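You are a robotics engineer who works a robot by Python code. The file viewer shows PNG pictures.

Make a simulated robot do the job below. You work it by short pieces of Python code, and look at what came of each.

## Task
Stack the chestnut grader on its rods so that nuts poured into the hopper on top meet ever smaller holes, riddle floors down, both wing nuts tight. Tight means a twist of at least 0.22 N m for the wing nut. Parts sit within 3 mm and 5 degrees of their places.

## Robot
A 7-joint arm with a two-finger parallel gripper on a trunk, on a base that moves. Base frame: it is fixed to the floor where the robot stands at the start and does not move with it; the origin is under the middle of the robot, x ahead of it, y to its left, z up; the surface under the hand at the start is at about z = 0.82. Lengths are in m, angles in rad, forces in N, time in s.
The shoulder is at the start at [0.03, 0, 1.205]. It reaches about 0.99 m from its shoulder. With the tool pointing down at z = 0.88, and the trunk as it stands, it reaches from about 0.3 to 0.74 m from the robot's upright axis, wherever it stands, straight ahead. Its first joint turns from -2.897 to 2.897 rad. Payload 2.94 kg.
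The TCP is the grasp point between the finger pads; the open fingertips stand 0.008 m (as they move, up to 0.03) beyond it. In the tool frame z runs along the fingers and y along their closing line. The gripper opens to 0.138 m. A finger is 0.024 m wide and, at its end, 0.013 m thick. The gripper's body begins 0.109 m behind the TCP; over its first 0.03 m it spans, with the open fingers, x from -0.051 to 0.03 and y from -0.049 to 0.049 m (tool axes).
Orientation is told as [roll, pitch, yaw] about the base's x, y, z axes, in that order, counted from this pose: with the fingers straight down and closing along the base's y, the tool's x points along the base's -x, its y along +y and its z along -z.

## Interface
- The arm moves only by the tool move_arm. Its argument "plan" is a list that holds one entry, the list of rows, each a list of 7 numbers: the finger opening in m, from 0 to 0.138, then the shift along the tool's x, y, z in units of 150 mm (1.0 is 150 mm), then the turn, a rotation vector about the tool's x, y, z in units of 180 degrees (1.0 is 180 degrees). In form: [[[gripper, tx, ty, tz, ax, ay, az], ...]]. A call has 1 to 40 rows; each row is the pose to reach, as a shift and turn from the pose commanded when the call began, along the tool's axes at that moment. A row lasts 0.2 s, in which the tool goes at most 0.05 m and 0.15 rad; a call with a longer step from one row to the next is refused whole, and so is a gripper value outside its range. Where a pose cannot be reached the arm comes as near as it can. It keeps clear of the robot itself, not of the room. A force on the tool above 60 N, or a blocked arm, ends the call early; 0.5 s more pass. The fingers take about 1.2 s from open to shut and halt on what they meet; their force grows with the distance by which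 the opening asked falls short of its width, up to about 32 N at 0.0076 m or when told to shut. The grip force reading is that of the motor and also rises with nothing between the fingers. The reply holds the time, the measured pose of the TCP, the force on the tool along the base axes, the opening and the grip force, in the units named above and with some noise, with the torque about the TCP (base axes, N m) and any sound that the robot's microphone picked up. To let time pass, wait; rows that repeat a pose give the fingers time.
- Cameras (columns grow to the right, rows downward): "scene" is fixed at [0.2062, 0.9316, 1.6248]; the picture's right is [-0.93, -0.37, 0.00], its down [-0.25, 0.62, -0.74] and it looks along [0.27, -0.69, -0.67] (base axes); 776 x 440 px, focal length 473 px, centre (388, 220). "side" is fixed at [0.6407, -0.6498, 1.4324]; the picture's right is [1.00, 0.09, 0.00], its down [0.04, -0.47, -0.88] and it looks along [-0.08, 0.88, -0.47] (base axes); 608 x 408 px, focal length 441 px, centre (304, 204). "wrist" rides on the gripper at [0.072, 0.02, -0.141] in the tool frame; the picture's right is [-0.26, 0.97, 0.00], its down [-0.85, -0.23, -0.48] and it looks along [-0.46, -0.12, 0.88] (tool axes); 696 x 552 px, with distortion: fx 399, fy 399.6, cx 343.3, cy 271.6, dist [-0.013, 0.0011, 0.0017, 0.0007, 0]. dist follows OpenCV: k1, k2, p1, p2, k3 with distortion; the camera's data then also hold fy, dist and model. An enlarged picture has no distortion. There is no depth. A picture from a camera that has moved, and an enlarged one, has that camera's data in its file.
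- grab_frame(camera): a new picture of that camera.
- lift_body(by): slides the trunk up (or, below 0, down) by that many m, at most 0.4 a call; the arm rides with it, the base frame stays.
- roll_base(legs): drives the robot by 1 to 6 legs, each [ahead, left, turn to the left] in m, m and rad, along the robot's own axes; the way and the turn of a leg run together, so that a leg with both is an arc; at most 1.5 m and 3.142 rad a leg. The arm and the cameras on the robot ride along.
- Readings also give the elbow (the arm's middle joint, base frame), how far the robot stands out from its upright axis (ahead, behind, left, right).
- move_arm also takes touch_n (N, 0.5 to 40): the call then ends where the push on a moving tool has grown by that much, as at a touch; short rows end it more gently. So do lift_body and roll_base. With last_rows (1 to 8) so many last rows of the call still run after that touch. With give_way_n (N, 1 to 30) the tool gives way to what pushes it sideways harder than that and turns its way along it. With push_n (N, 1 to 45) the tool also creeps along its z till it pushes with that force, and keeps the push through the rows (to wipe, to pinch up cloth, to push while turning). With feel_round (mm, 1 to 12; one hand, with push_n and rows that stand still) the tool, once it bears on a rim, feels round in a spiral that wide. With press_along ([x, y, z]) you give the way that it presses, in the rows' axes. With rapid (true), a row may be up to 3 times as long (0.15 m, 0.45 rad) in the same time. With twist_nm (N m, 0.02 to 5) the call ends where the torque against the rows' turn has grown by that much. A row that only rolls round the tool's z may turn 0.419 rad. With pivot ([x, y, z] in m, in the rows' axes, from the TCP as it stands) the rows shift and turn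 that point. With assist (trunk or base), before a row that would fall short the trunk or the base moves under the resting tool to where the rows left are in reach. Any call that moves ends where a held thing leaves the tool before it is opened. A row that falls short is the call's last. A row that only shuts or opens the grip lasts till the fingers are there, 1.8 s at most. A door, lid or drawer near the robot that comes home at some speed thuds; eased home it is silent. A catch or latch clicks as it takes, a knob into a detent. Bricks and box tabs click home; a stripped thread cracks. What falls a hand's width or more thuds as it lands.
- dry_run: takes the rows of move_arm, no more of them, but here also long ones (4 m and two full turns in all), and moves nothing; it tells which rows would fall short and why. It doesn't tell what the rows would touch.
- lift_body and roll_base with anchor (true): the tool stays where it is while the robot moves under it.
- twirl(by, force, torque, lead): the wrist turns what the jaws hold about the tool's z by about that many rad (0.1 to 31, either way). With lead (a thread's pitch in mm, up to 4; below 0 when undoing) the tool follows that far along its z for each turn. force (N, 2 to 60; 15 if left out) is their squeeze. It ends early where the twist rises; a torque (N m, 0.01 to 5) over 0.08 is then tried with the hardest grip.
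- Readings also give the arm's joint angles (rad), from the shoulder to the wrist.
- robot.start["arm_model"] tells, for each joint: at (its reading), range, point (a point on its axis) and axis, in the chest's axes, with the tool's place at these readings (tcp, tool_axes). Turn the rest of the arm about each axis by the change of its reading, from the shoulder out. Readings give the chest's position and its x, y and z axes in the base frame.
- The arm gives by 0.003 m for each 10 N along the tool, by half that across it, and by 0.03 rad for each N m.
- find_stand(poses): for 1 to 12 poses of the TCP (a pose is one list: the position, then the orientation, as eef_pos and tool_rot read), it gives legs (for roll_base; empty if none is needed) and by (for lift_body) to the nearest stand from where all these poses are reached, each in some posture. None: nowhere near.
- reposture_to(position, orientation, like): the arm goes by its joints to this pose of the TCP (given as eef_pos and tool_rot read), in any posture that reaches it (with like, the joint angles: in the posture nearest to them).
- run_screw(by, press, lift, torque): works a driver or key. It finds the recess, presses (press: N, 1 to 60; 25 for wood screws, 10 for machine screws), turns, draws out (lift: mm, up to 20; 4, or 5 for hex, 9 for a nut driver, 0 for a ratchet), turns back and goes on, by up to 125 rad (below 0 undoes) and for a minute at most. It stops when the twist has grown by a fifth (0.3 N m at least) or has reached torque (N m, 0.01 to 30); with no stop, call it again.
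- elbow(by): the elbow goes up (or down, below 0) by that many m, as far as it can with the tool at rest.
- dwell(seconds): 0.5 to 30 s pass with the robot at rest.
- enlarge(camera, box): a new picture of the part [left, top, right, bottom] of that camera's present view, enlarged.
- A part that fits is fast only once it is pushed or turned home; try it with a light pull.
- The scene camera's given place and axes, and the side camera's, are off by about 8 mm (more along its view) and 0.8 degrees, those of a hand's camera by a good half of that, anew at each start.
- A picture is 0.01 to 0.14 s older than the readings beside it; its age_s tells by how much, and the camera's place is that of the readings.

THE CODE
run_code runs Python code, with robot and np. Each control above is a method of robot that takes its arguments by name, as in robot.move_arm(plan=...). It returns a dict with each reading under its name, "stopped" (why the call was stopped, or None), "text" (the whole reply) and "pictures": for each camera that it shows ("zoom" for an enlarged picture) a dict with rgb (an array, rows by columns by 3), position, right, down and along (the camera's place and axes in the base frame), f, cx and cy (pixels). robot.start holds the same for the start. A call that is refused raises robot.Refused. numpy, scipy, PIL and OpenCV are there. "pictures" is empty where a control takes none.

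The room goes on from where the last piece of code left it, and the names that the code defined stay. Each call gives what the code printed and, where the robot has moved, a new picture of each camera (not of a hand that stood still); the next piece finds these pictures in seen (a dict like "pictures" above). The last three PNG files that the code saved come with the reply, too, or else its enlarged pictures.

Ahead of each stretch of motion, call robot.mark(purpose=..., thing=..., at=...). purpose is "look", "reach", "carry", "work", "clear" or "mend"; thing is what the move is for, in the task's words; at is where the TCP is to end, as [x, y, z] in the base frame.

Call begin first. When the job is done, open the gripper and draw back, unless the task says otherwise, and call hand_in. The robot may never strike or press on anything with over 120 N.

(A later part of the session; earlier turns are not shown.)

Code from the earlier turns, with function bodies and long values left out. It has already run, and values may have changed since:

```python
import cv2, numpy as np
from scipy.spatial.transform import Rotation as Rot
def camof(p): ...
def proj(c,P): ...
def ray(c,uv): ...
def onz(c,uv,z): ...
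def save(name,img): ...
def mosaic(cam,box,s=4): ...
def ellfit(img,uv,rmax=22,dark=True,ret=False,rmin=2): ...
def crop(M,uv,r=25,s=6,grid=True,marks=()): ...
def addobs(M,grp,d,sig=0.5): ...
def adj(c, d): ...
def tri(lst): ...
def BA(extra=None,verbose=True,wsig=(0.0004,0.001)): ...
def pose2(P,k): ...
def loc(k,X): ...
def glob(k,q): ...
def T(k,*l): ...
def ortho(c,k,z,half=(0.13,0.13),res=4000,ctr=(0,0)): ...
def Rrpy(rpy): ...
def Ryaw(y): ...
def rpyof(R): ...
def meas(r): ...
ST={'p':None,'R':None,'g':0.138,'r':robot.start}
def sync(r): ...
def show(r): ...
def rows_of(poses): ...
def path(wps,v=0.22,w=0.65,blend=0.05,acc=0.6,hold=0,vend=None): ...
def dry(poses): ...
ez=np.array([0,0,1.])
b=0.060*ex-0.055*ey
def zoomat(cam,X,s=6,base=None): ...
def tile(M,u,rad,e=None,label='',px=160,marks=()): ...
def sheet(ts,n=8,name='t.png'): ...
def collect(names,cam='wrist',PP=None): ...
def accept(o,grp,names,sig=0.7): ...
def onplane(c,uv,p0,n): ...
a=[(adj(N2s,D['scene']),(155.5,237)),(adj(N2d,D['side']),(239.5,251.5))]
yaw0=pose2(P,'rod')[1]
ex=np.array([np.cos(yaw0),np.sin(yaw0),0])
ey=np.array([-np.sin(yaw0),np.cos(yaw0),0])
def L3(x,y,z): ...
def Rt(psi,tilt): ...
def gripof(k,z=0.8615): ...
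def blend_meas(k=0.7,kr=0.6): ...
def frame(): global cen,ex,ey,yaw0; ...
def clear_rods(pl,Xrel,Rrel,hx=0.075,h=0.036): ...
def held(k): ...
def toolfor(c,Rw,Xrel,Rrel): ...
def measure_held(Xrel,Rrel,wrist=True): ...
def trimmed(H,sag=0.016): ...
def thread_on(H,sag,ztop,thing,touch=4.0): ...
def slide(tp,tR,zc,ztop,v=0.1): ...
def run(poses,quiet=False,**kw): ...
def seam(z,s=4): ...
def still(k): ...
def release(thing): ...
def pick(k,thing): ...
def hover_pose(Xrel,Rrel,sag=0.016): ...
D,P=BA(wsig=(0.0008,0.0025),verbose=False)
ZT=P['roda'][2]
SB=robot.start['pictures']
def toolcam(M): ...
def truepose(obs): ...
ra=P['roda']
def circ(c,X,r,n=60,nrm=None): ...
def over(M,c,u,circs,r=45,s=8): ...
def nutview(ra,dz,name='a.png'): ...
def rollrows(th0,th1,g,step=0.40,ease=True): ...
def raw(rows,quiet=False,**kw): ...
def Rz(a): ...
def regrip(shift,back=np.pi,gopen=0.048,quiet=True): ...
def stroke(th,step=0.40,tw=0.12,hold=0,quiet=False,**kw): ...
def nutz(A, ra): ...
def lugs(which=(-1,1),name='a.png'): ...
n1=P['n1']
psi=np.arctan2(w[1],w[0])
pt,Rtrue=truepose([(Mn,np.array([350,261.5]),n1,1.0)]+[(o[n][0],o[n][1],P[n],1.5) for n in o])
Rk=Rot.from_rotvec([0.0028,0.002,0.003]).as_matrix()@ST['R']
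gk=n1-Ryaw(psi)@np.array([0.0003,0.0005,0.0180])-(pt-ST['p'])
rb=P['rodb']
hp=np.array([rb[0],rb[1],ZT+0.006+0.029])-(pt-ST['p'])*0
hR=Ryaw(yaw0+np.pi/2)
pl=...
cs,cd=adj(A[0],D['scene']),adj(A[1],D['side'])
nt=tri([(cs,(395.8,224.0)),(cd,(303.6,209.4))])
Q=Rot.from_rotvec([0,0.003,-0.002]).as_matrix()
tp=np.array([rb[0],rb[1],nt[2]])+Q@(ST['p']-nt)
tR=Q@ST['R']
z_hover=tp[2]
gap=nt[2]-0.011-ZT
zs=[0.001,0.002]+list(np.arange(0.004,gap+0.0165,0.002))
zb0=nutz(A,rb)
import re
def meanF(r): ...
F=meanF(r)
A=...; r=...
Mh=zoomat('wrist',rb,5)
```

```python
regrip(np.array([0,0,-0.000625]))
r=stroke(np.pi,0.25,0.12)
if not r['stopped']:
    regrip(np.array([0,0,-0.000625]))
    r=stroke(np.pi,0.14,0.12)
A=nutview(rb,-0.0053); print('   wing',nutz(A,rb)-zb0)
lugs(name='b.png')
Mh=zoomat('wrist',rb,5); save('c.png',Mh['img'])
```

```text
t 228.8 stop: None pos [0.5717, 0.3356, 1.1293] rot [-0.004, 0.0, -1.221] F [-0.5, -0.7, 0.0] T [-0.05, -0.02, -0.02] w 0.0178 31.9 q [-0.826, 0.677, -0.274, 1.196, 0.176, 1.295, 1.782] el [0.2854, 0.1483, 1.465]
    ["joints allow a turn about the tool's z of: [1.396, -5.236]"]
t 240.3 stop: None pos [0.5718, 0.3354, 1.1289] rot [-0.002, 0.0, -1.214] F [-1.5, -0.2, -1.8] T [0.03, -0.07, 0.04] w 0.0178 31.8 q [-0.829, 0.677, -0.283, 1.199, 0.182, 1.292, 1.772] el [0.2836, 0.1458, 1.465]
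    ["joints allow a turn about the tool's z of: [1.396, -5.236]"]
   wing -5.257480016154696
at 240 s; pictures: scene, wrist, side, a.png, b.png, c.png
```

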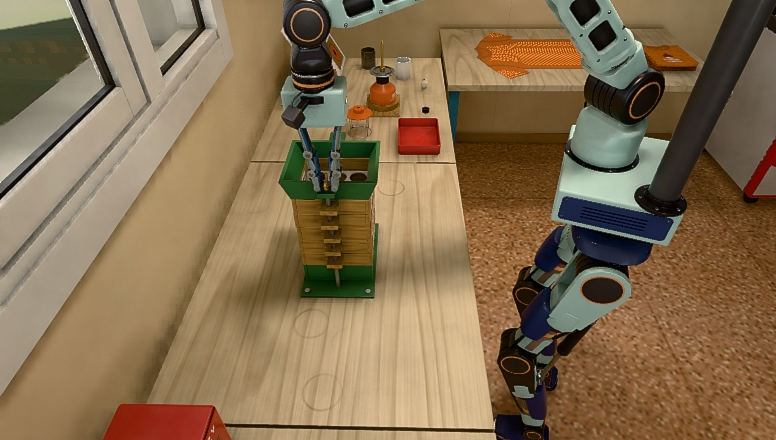

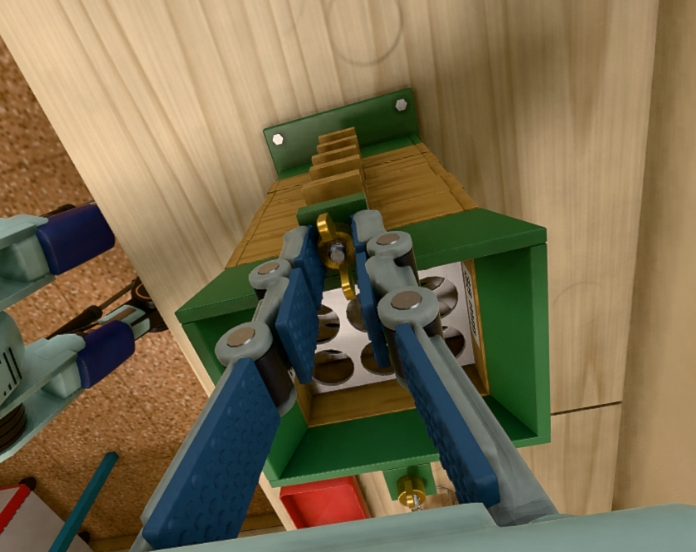

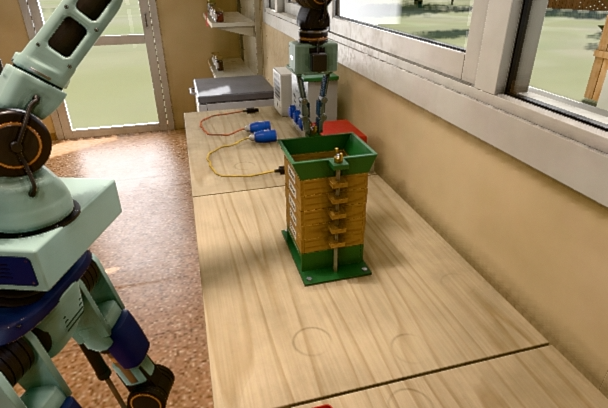

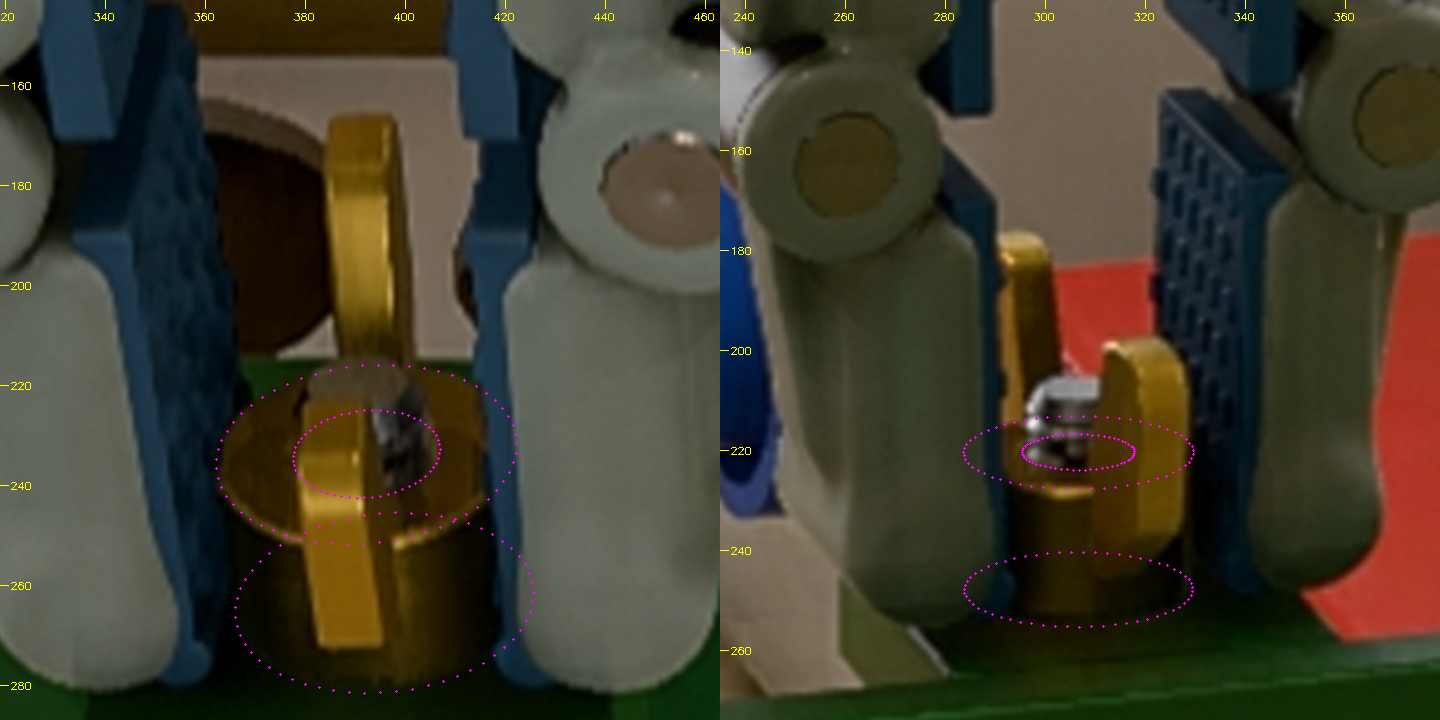

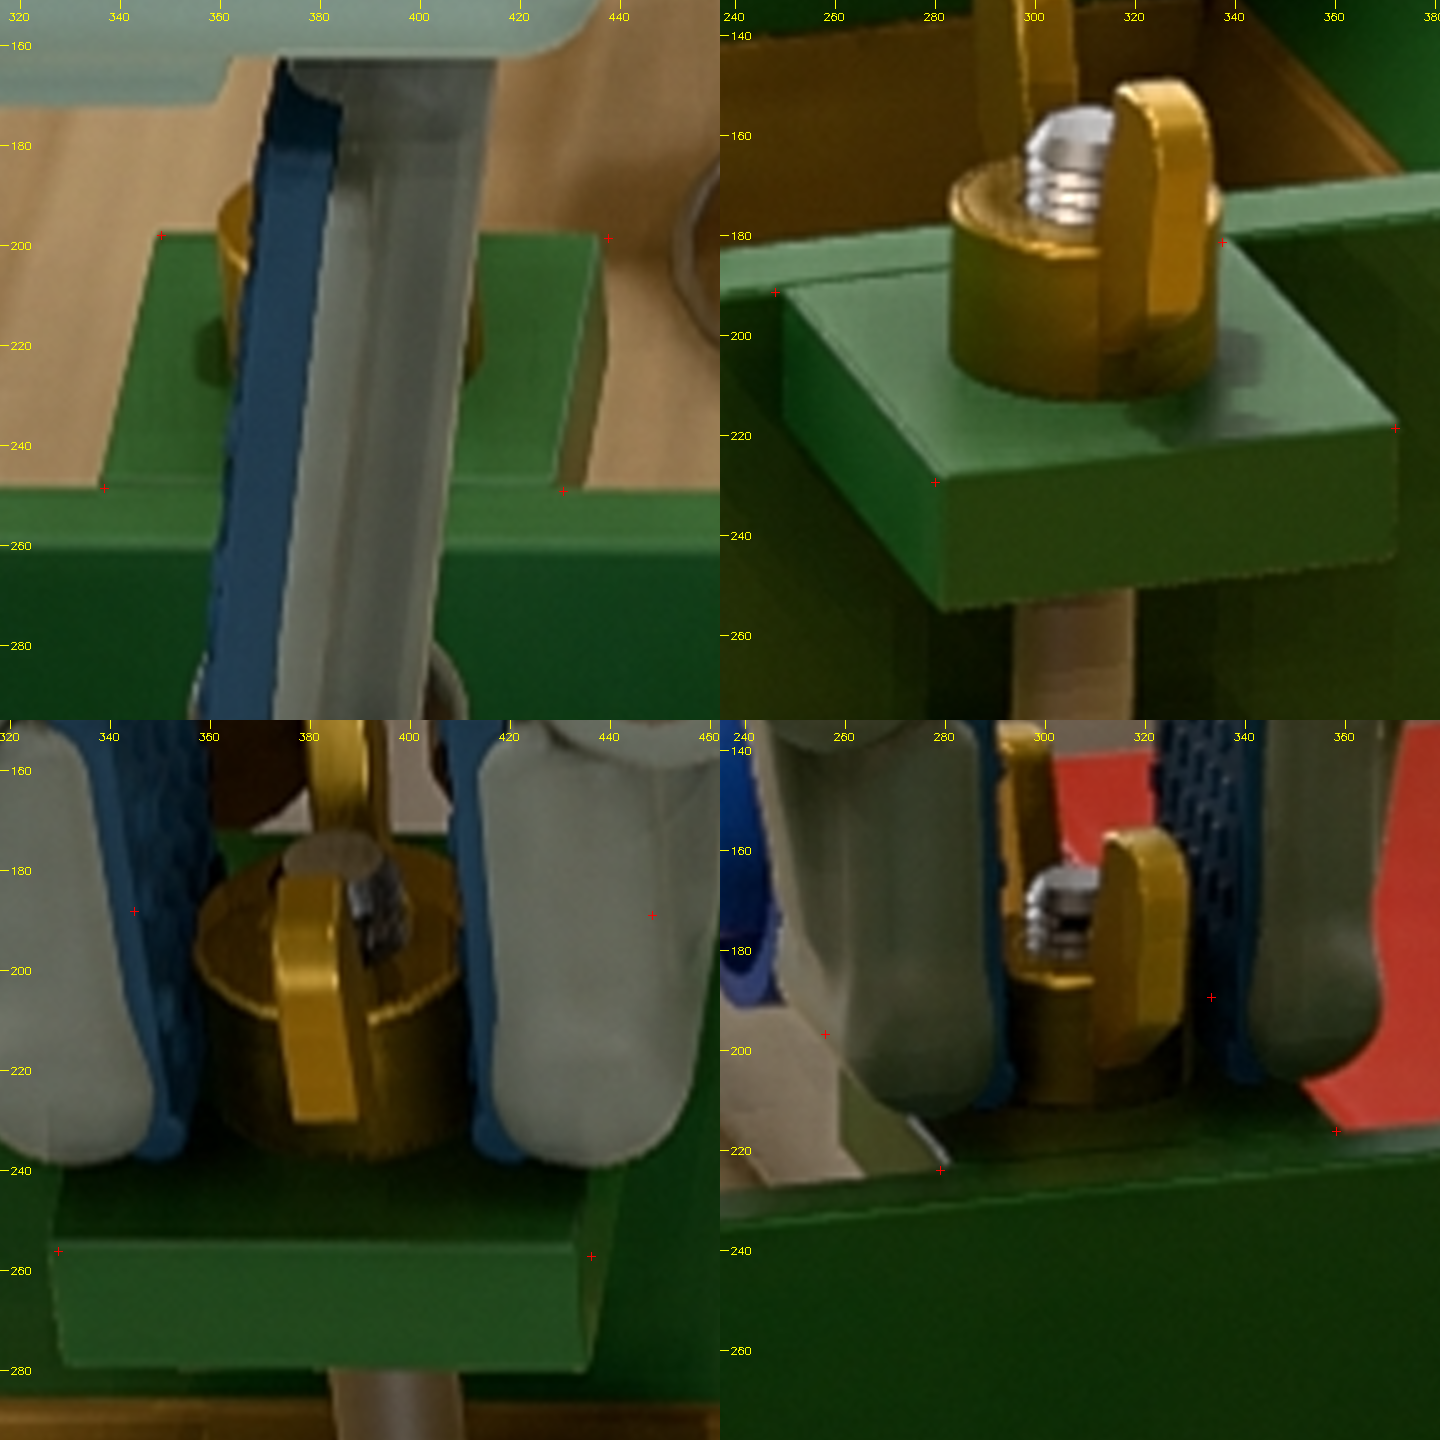

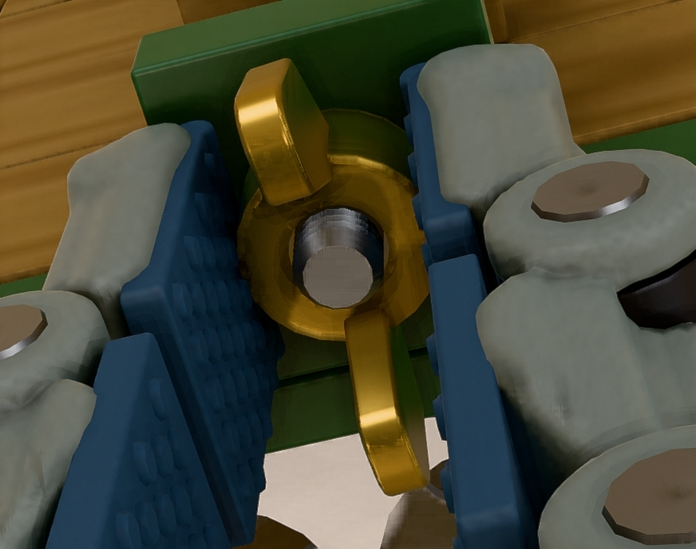

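```python
r=stroke(1.1,0.06,0.28,hold=2)
print(r['text'])
Mh=zoomat('wrist',rb,5); save('c.png',Mh['img'])
```

```text
t 247.6 stop: stopped in row 21: the torque grew by the amount asked; the commanded pose is now the measured one pos [0.5721, 0.3356, 1.1293] rot [-0.007, -0.003, -2.299] F [-0.9, -1.3, -0.6] T [0.03, -0.01, 0.06] w 0.0171 32.3 q [-0.942, 0.712, -0.492, 1.19, 0.33, 1.321, 2.768] el [0.2702, 0.1689, 1.4563]
    ["joints allow a turn about the tool's z of: [0.349, -6.283]", 'stopped in row 21: the torque grew by the amount asked; the commanded pose is now the measured one']
turned 1.0789500255941125
time_s: 247.6
eef_pos: [0.5721, 0.3356, 1.1293]
tool_rot: [-0.007, -0.003, -2.299]
contact_force: [-0.9, -1.3, -0.6]
ft_torque: [0.03, -0.01, 0.06]
gripper_width: 0.0171
grasp_force: 32.3
joint angles: [-0.942, 0.712, -0.492, 1.19, 0.33, 1.321, 2.768]
elbow: [0.2702, 0.1689, 1.4563]
joints allow a turn about the tool's z of: [0.349, -6.283]
trunk travel left (down, up): [-0.425, 0.028]
robot x, y, heading: [0.077, -0.0323, 0.002]
stands out: [0.584, 0.283, 0.427, 0.283]
chest position: [0.0744, -0.0309, 1.2053]
chest axes: [[1.0, -0.0001, 0.0], [0.0001, 1.0, 0.0], [0.0, 0.0, 1.0]]
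stopped in row 21: the torque grew by the amount asked; the commanded pose is now the measured one
at 248 s; pictures: scene, wrist, side, c.png
```

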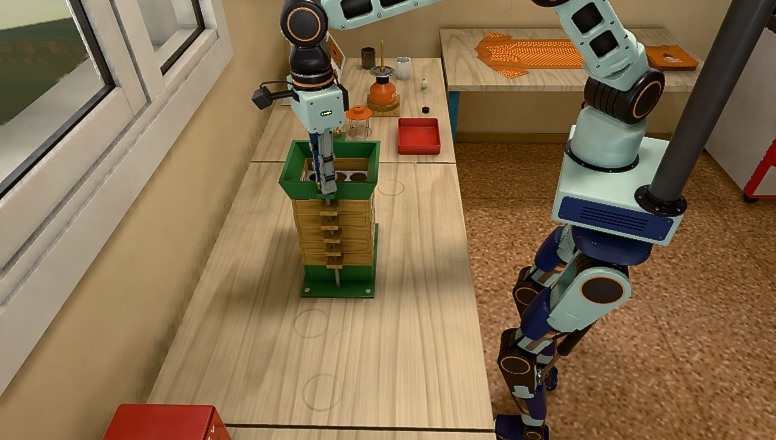

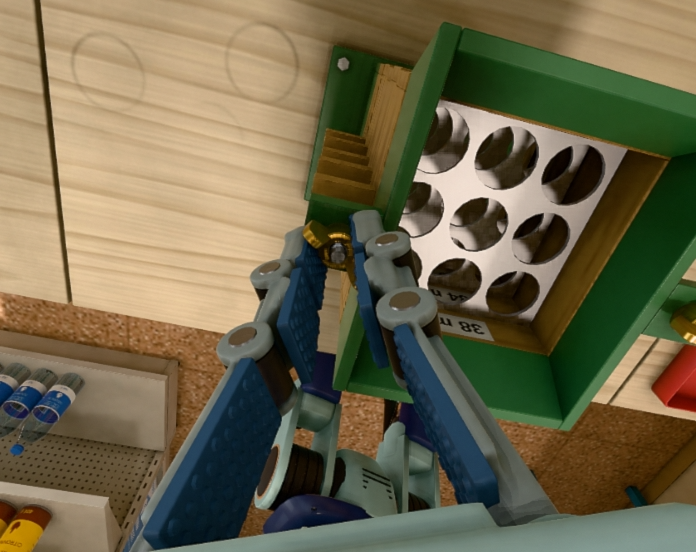

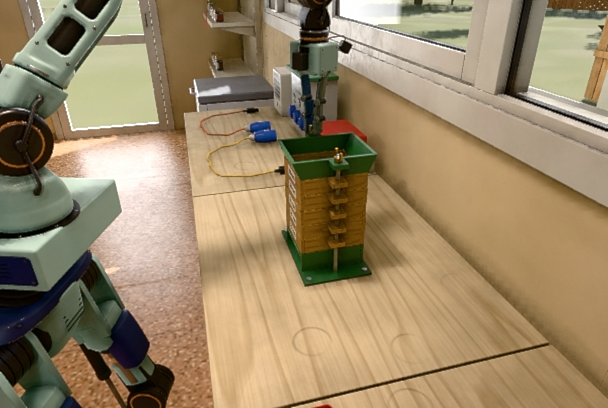

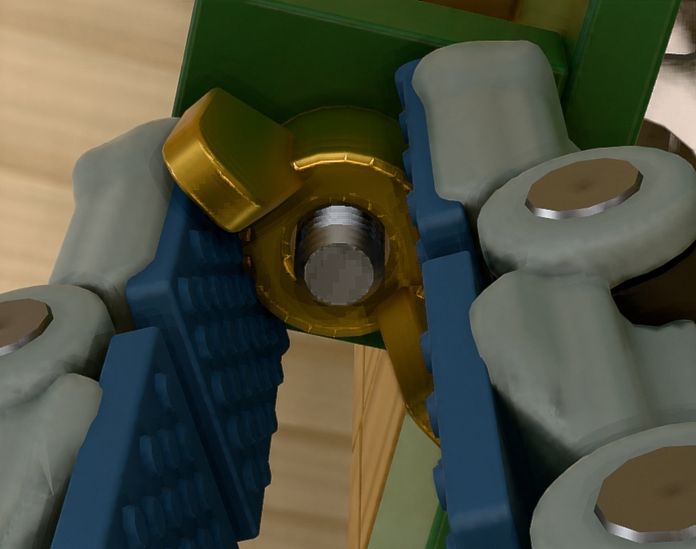

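```python
sync(r)
def nudge(th,n,tw):
    rows=[[0.0,0,0,0,0,0,float(th*(i+1)/n/np.pi)] for i in range(n)]; rows+=[rows[-1]]*2
    r=raw(rows,twist_nm=tw)
    if r['stopped']: sync(r)
    else: ST['R']=ST['R']@Rz(th)
    return r
r=nudge(0.10,4,0.38)
Mh=zoomat('wrist',rb,5); save('c.png',Mh['img'])
```

```text
t 250.1 stop: None pos [0.572, 0.3355, 1.1293] rot [-0.007, -0.002, -2.393] F [1.2, 0.8, 2.6] T [-0.05, 0.05, 0.31] w 0.0171 32.3 q [-0.953, 0.714, -0.511, 1.194, 0.342, 1.319, 2.855] el [0.2691, 0.1716, 1.4575]
    ['mean force: [0.16, -0.34, 0.25]', "joints allow a turn about the tool's z of: [0.175, -6.283]"]
at 250 s; pictures: scene, wrist, side, c.png
```

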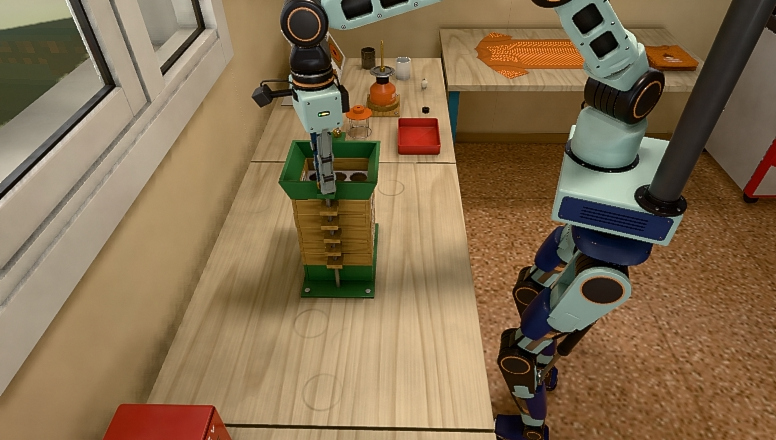

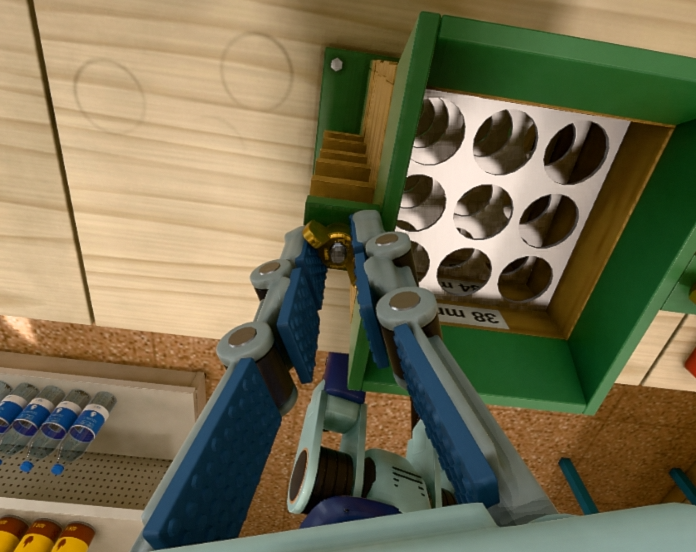

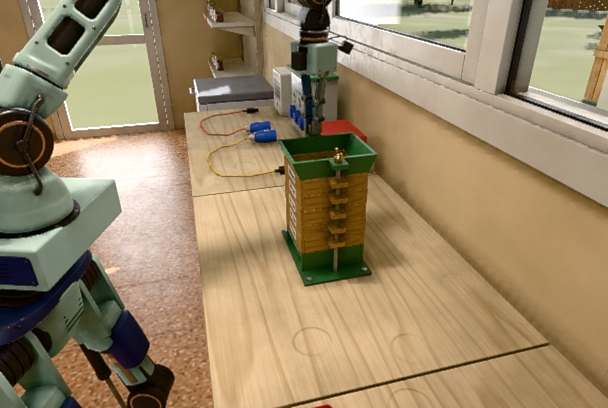

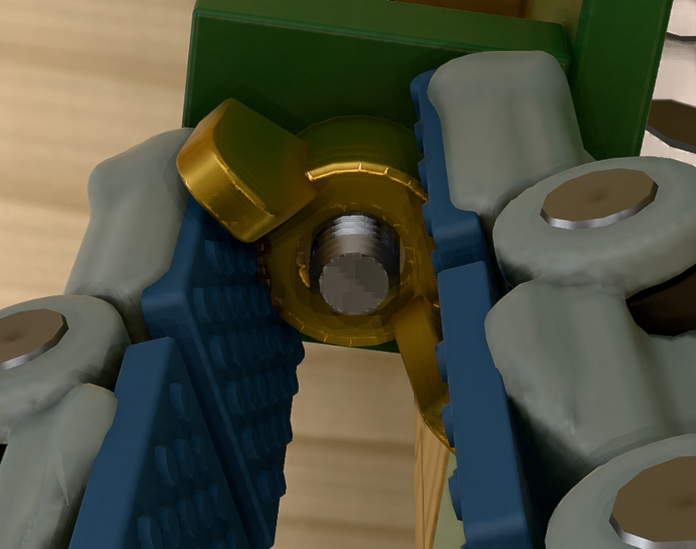

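```python
r=nudge(0.10,3,0.12)
assert r['ft_torque'][2]>0.27 or r['stopped']
blend_meas(0.5,0.3)
p0,Rq=ST['p'].copy(),ST['R']
ga=np.array([0.6353,0.1626,1.1295]); Ra=Ryaw(np.radians(-70-12))
W=[(p0+ez*0.048,Rq,0.040,0.022),(ga+ez*0.048,Ra,0.040,0.015),(ga+ez*0.032,Ra,0.040)]
pl=path(W,hold=1,v=0.18); dry(pl+[(ga,Ra,0.04)])
robot.mark(purpose='clear',thing='second wing nut',at=(p0+ez*0.045).tolist())
run([(p0,Rq,0.040)],quiet=True)
robot.mark(purpose='reach',thing='first wing nut',at=ga.tolist())
r=run(path(W,hold=1,v=0.18))
Mh=zoomat('wrist',ra,4); save('c.png',Mh['img']); print(proj(adj(Mh,D['wm']),ra))
lugs(name='b.png')
```

```text
t 251.1 stop: stopped in row 3: the torque grew by the amount asked; the commanded pose is now the measured one pos [0.572, 0.3356, 1.1293] rot [-0.007, -0.003, -2.423] F [0.3, 0.4, 0.0] T [-0.02, 0.0, 0.02] w 0.0169 32.1 q [-0.956, 0.714, -0.517, 1.196, 0.346, 1.319, 2.883] el [0.2691, 0.1716, 1.4575]
    ["joints allow a turn about the tool's z of: [0.175, -6.283]", 'stopped in row 3: the torque grew by the amount asked; the commanded pose is now the measured one']
14 every row is in reach
t 254.5 stop: None pos [0.6357, 0.1622, 1.1614] rot [0.001, 0.001, -1.427] F [-0.8, -1.1, 0.0] T [-0.03, 0.0, 0.01] w 0.0399 0.1 q [-0.581, 0.576, -0.367, 1.288, 0.202, 1.312, 1.646] el [0.2983, 0.0832, 1.4858]
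    ["joints allow a turn about the tool's z of: [1.745, -5.061]"]
    err mm [ 0.4 -0.4 -0.1] mrad [ 1.1312 -0.8487  4.1695]
[[351.6277 276.3138]]
at 254 s; pictures: scene, wrist, side, c.png, b.png
```

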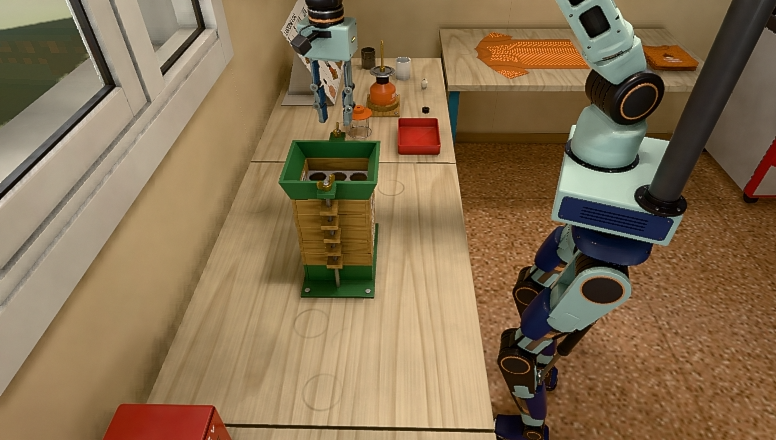

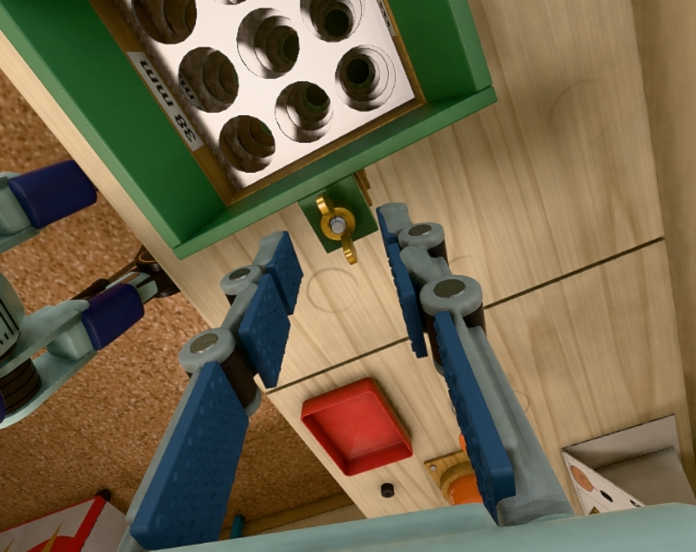

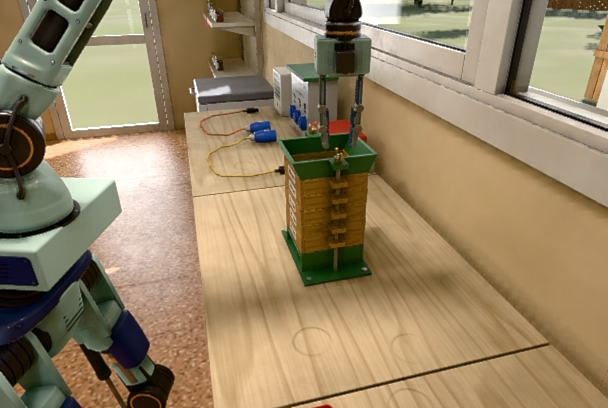

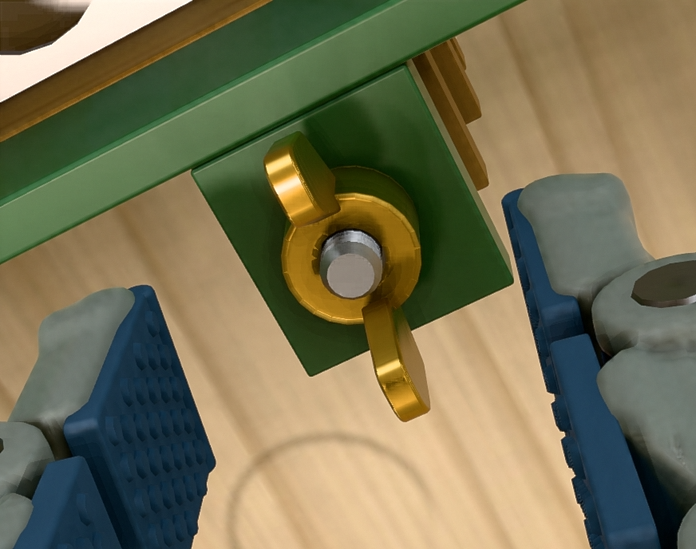

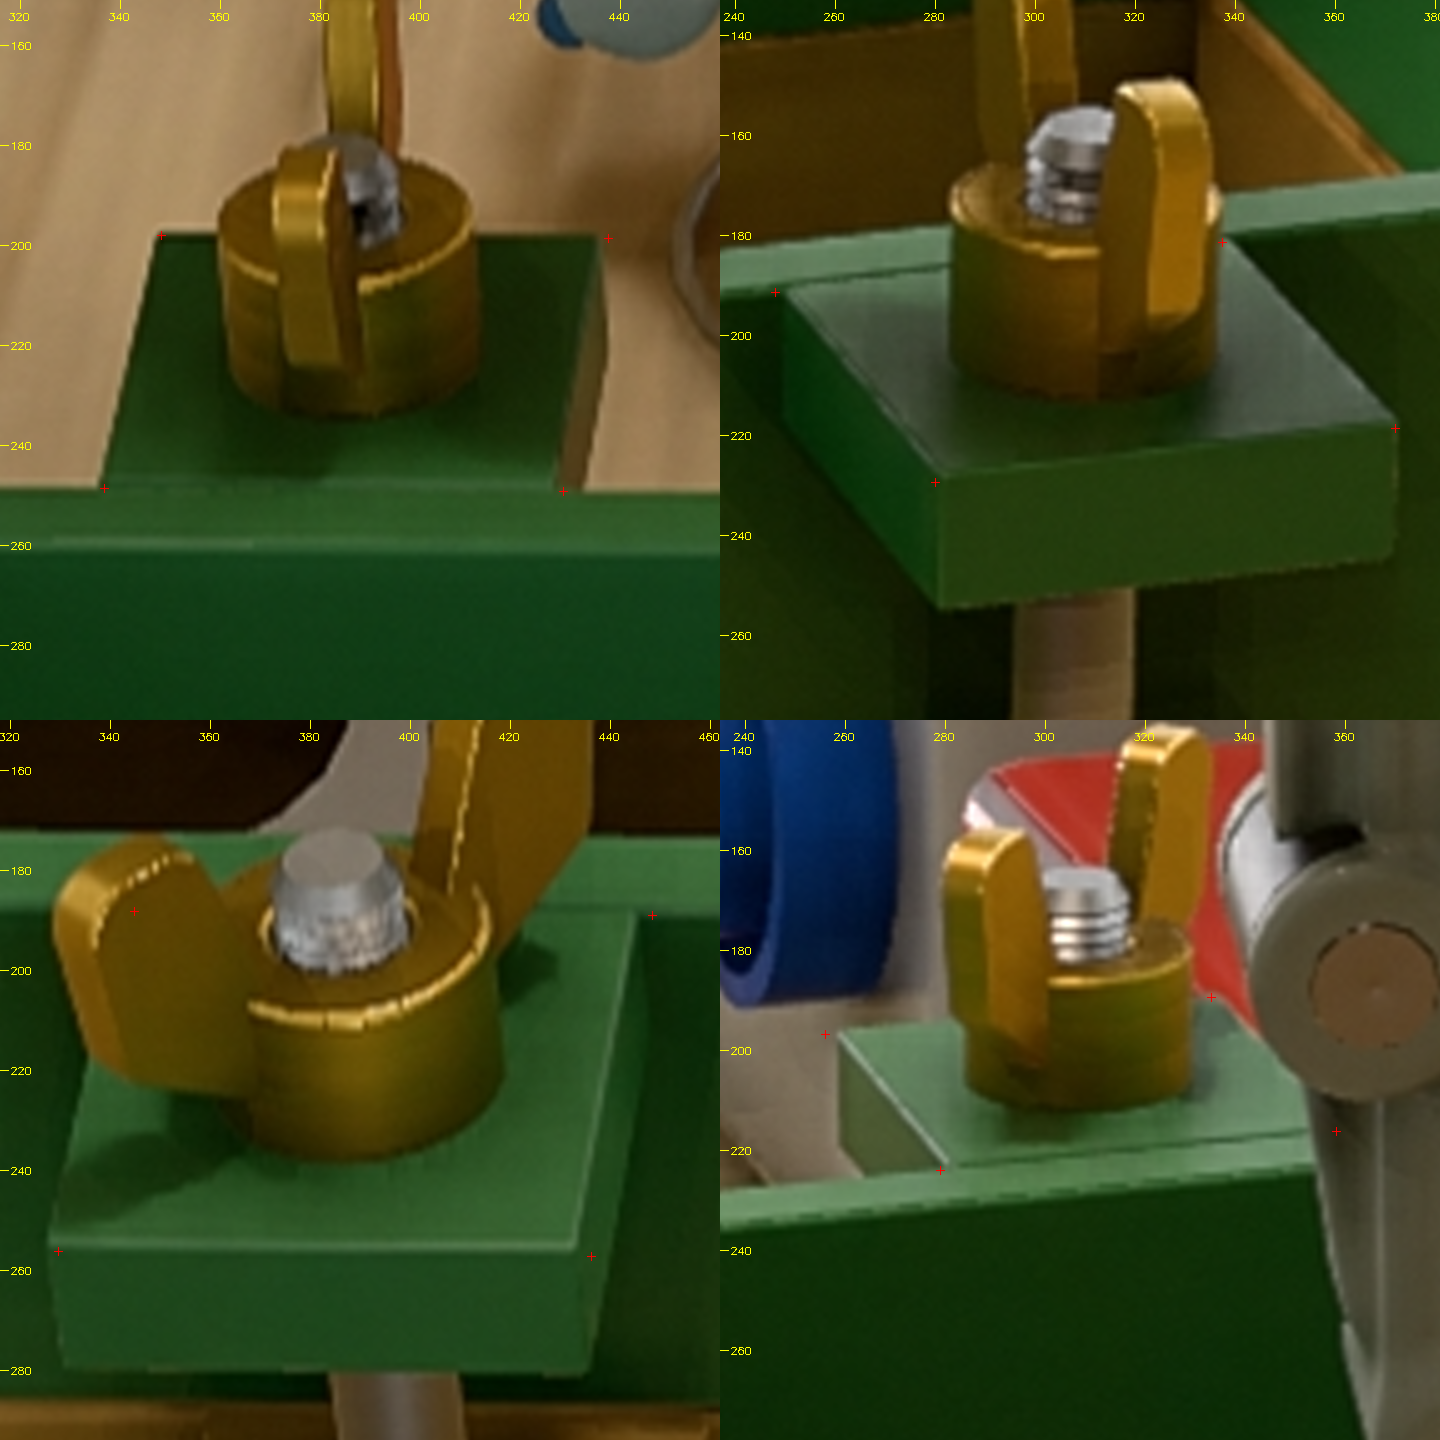

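```python
q=onplane(toolcam(Mh),(350.5,275),np.array([0,0,ST['p'][2]-ZT]),ez); print(q)
d=ST['R']@np.array([q[0]-0.0003,q[1]-0.0005,0]); assert np.linalg.norm(d)<0.002
ga2=ga+d; Ra=ST['R']
r=run(path([(ga2+ez*0.016,Ra,0.038,0.008),(ga2,Ra,0.034)],v=0.08)+[(ga2,Ra,0.0)])
assert 0.014<r['gripper_width']<0.02 and np.abs(r['contact_force']).max()<10
robot.mark(purpose='work',thing='first wing nut',at=ga2.tolist())
r=stroke(1.35,0.06,0.30,hold=2)
Mh=zoomat('wrist',ra,5); save('c.png',Mh['img'])
```

```text
[-0.0005 -0.0002  0.0474]
t 256.4 stop: None pos [0.6348, 0.1625, 1.129] rot [-0.002, 0.0, -1.427] F [0.1, -0.3, -0.3] T [-0.02, -0.01, -0.01] w 0.0177 31.7 q [-0.581, 0.597, -0.36, 1.347, 0.211, 1.236, 1.639] el [0.3023, 0.084, 1.4832]
    ["joints allow a turn about the tool's z of: [1.745, -5.236]"]
    err mm [ 0.0537  0.7927 -0.5   ] mrad [-0.2825  1.98    4.17  ]
t 261.0 stop: stopped in row 11: the torque grew by the amount asked; the commanded pose is now the measured one pos [0.6355, 0.1624, 1.1292] rot [0.0, -0.001, -1.966] F [0.1, -1.0, 0.6] T [0.0, 0.08, -0.01] w 0.0168 31.3 q [-0.649, 0.613, -0.468, 1.351, 0.276, 1.244, 2.133] el [0.2988, 0.0959, 1.4829]
    ["joints allow a turn about the tool's z of: [1.222, -5.934]", 'stopped in row 11: the torque grew by the amount asked; the commanded pose is now the measured one']
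turned 0.534829968366141
at 261 s; pictures: scene, wrist, side, c.png
```

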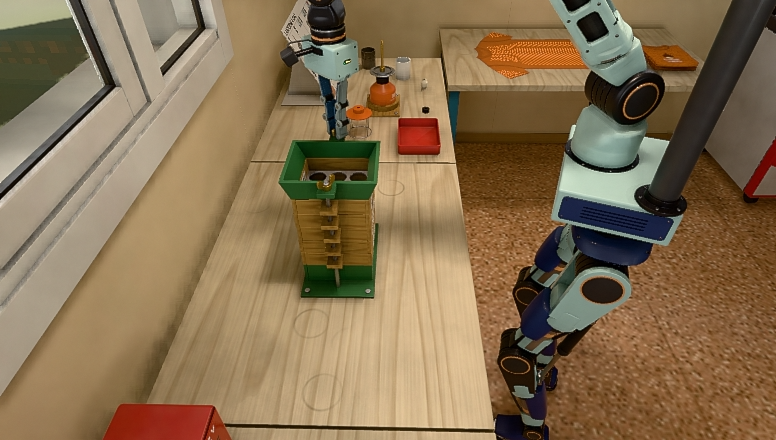

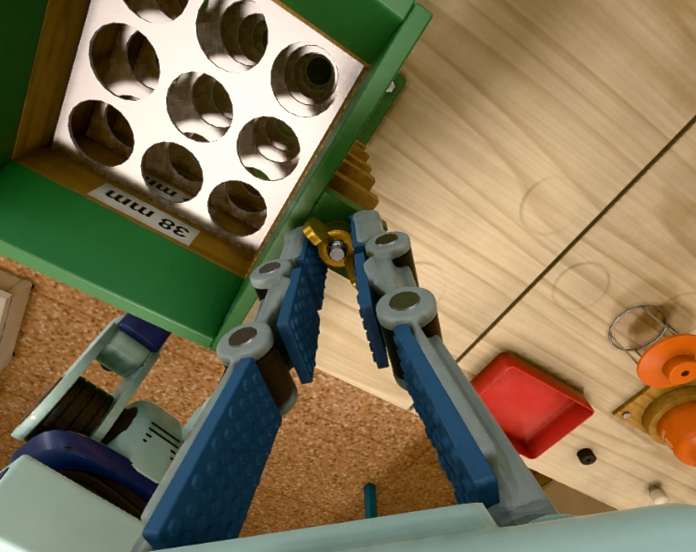

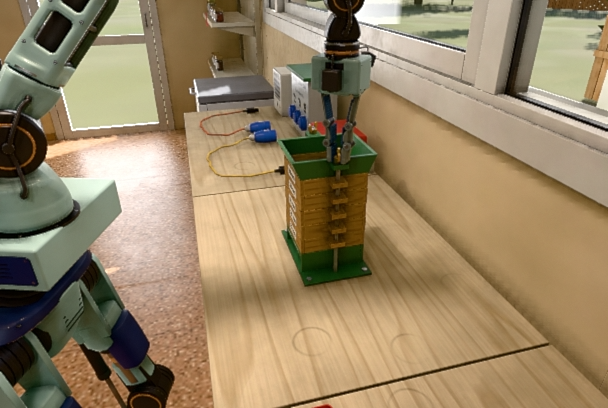

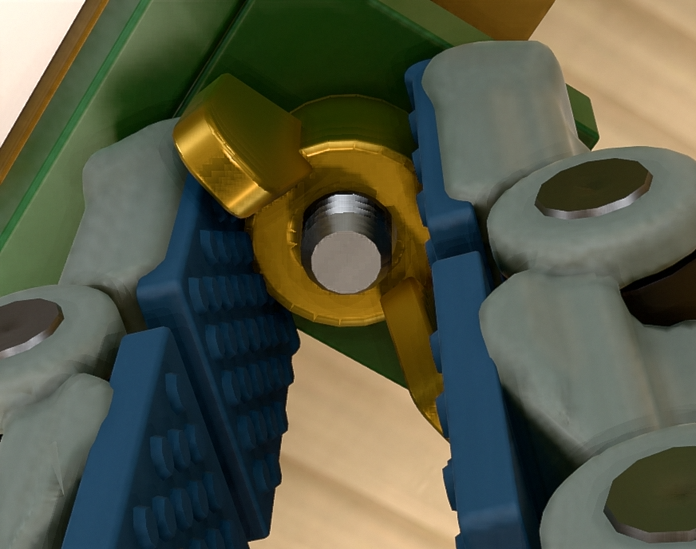

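```python
sync(r)
r=nudge(0.10,4,0.42)
Mh=zoomat('wrist',ra,5); save('c.png',Mh['img'])
```

```text
t 263.0 stop: None pos [0.6355, 0.1625, 1.1292] rot [0.001, -0.001, -2.055] F [0.3, -1.1, -0.2] T [-0.05, -0.01, 0.31] w 0.0168 31.5 q [-0.66, 0.616, -0.487, 1.351, 0.286, 1.246, 2.213] el [0.3009, 0.0996, 1.4842]
    ['mean force: [-0.08, -0.39, 0.3]', "joints allow a turn about the tool's z of: [1.047, -5.934]"]
at 263 s; pictures: scene, wrist, side, c.png
```

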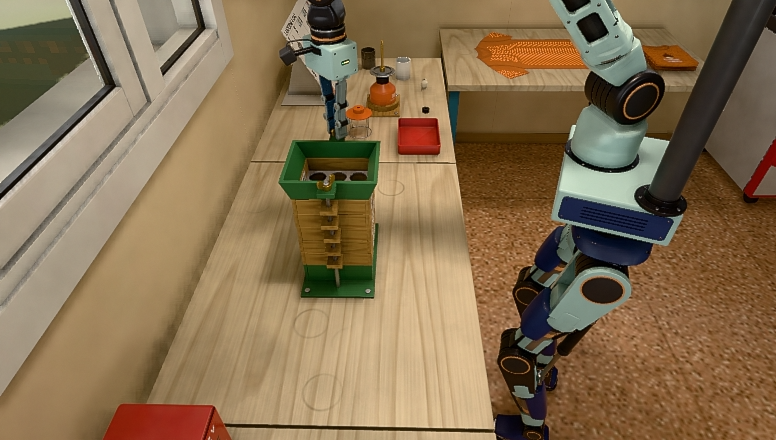

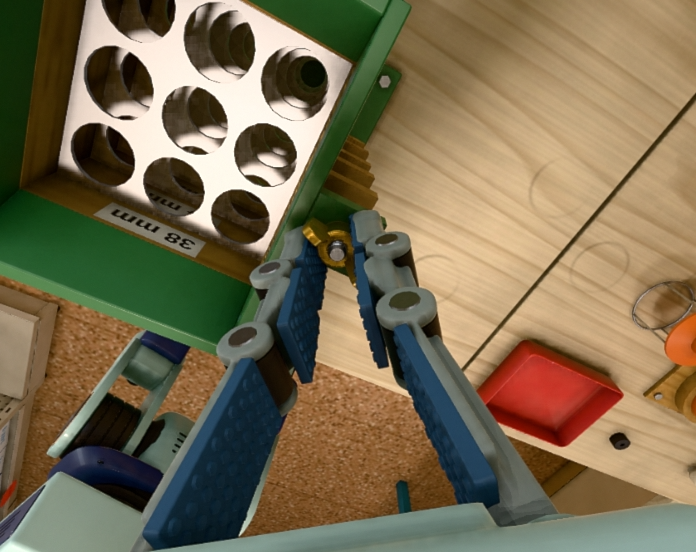

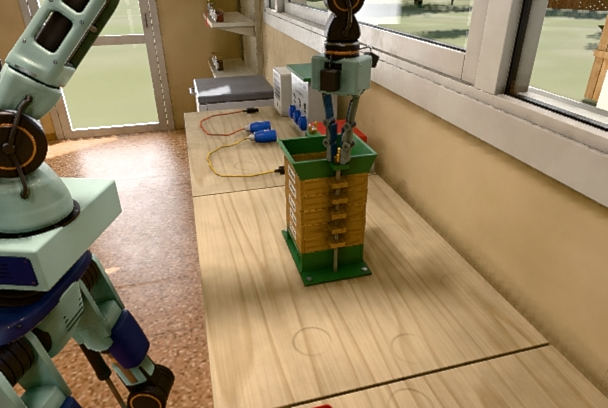

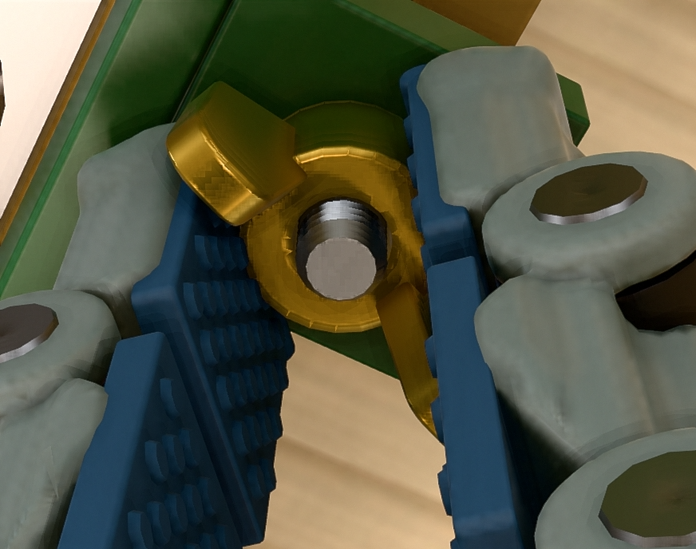

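```python
r=nudge(0.10,3,0.12)
assert r['ft_torque'][2]>0.27 or r['stopped']
p0,Rq=ST['p'].copy(),ST['R']
pe=L3(-0.19,-0.10,1.24)
W=[(p0+ez*0.07,Rq,0.044,0.03),(pe,Ryaw(np.radians(-70)),0.09)]
pl=path(W,v=0.2); dry(pl)
robot.mark(purpose='clear',thing='first wing nut',at=pe.tolist())
run([(p0,Rq,0.042)],quiet=True)
r=run(path(W,v=0.2,hold=1))
a=mosaic('scene',[265,115,395,310],4); b=mosaic('side',[265,110,395,305],4)
save('a.png',np.hstack([a['img'],b['img']]))
lugs(name='b.png')
```

```text
t 264.5 stop: None pos [0.6355, 0.1626, 1.1292] rot [0.001, -0.004, -2.157] F [-0.3, -0.1, -1.4] T [0.08, -0.01, 0.21] w 0.0173 31.8 q [-0.672, 0.62, -0.506, 1.349, 0.3, 1.25, 2.307] el [0.2984, 0.1009, 1.481]
    ['mean force: [-0.09, -0.33, -0.23]', "joints allow a turn about the tool's z of: [1.047, -6.109]"]
Traceback (most recent call last):
  File "code73", line 3, in <module>
    assert r['ft_torque'][2]>0.27 or r['stopped']
           ^^^^^^^^^^^^^^^^^^^^^^^^^^^^^^^^^^^^^^
AssertionError
at 265 s; pictures: scene, wrist, side
```

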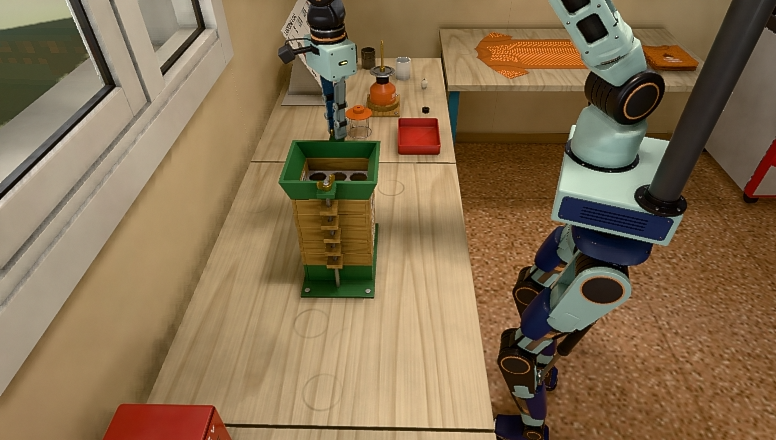

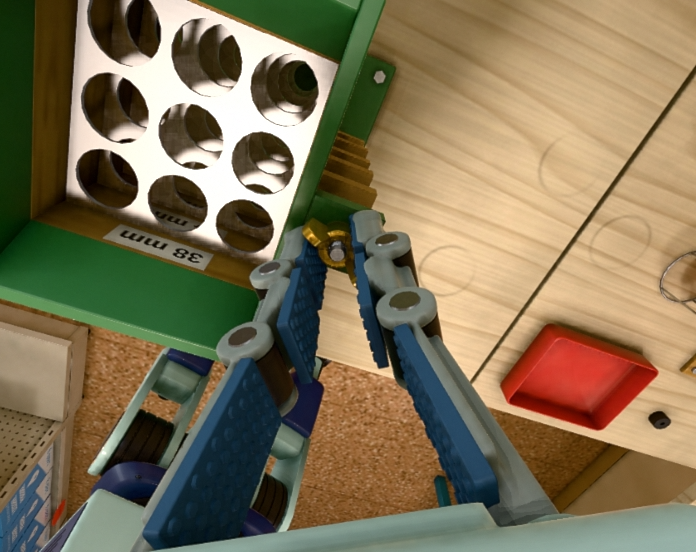

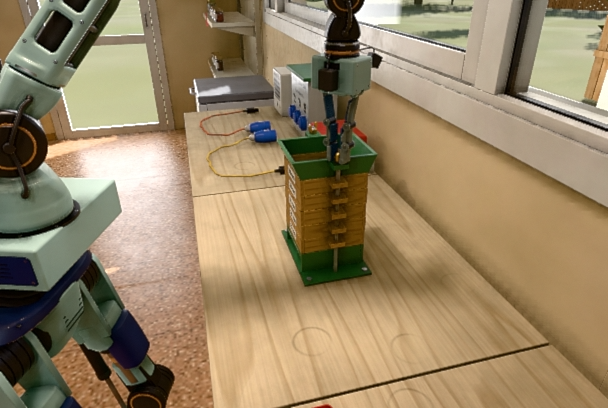

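```python
print(r['text'])
M2=zoomat('wrist',ra,5)
def norm(M): 
    A_=np.array([[1995/M['f'],0,380-1995/M['f']*M['cx']],[0,1995/M['f'],380-1995/M['f']*M['cy']]]); return cv2.warpAffine(M['img'],A_,(700,560))
save('c.png',np.hstack([norm(Mh),norm(M2)]))
lugs(name='b.png'); seam(1.04,4)
```

```text
time_s: 264.5
eef_pos: [0.6355, 0.1626, 1.1292]
tool_rot: [0.001, -0.004, -2.157]
contact_force: [-0.3, -0.1, -1.4]
mean force: [-0.09, -0.33, -0.23]
ft_torque: [0.08, -0.01, 0.21]
gripper_width: 0.0173
grasp_force: 31.8
joint angles: [-0.672, 0.62, -0.506, 1.349, 0.3, 1.25, 2.307]
elbow: [0.2984, 0.1009, 1.481]
joints allow a turn about the tool's z of: [1.047, -6.109]
trunk travel left (down, up): [-0.425, 0.028]
robot x, y, heading: [0.077, -0.0323, 0.002]
stands out: [0.639, 0.283, 0.283, 0.283]
chest position: [0.0744, -0.0309, 1.2052]
chest axes: [[1.0, 0.0, 0.0], [0.0, 1.0, 0.0], [0.0, 0.0, 1.0]]
at 265 s; pictures: c.png, b.png, a.png
```

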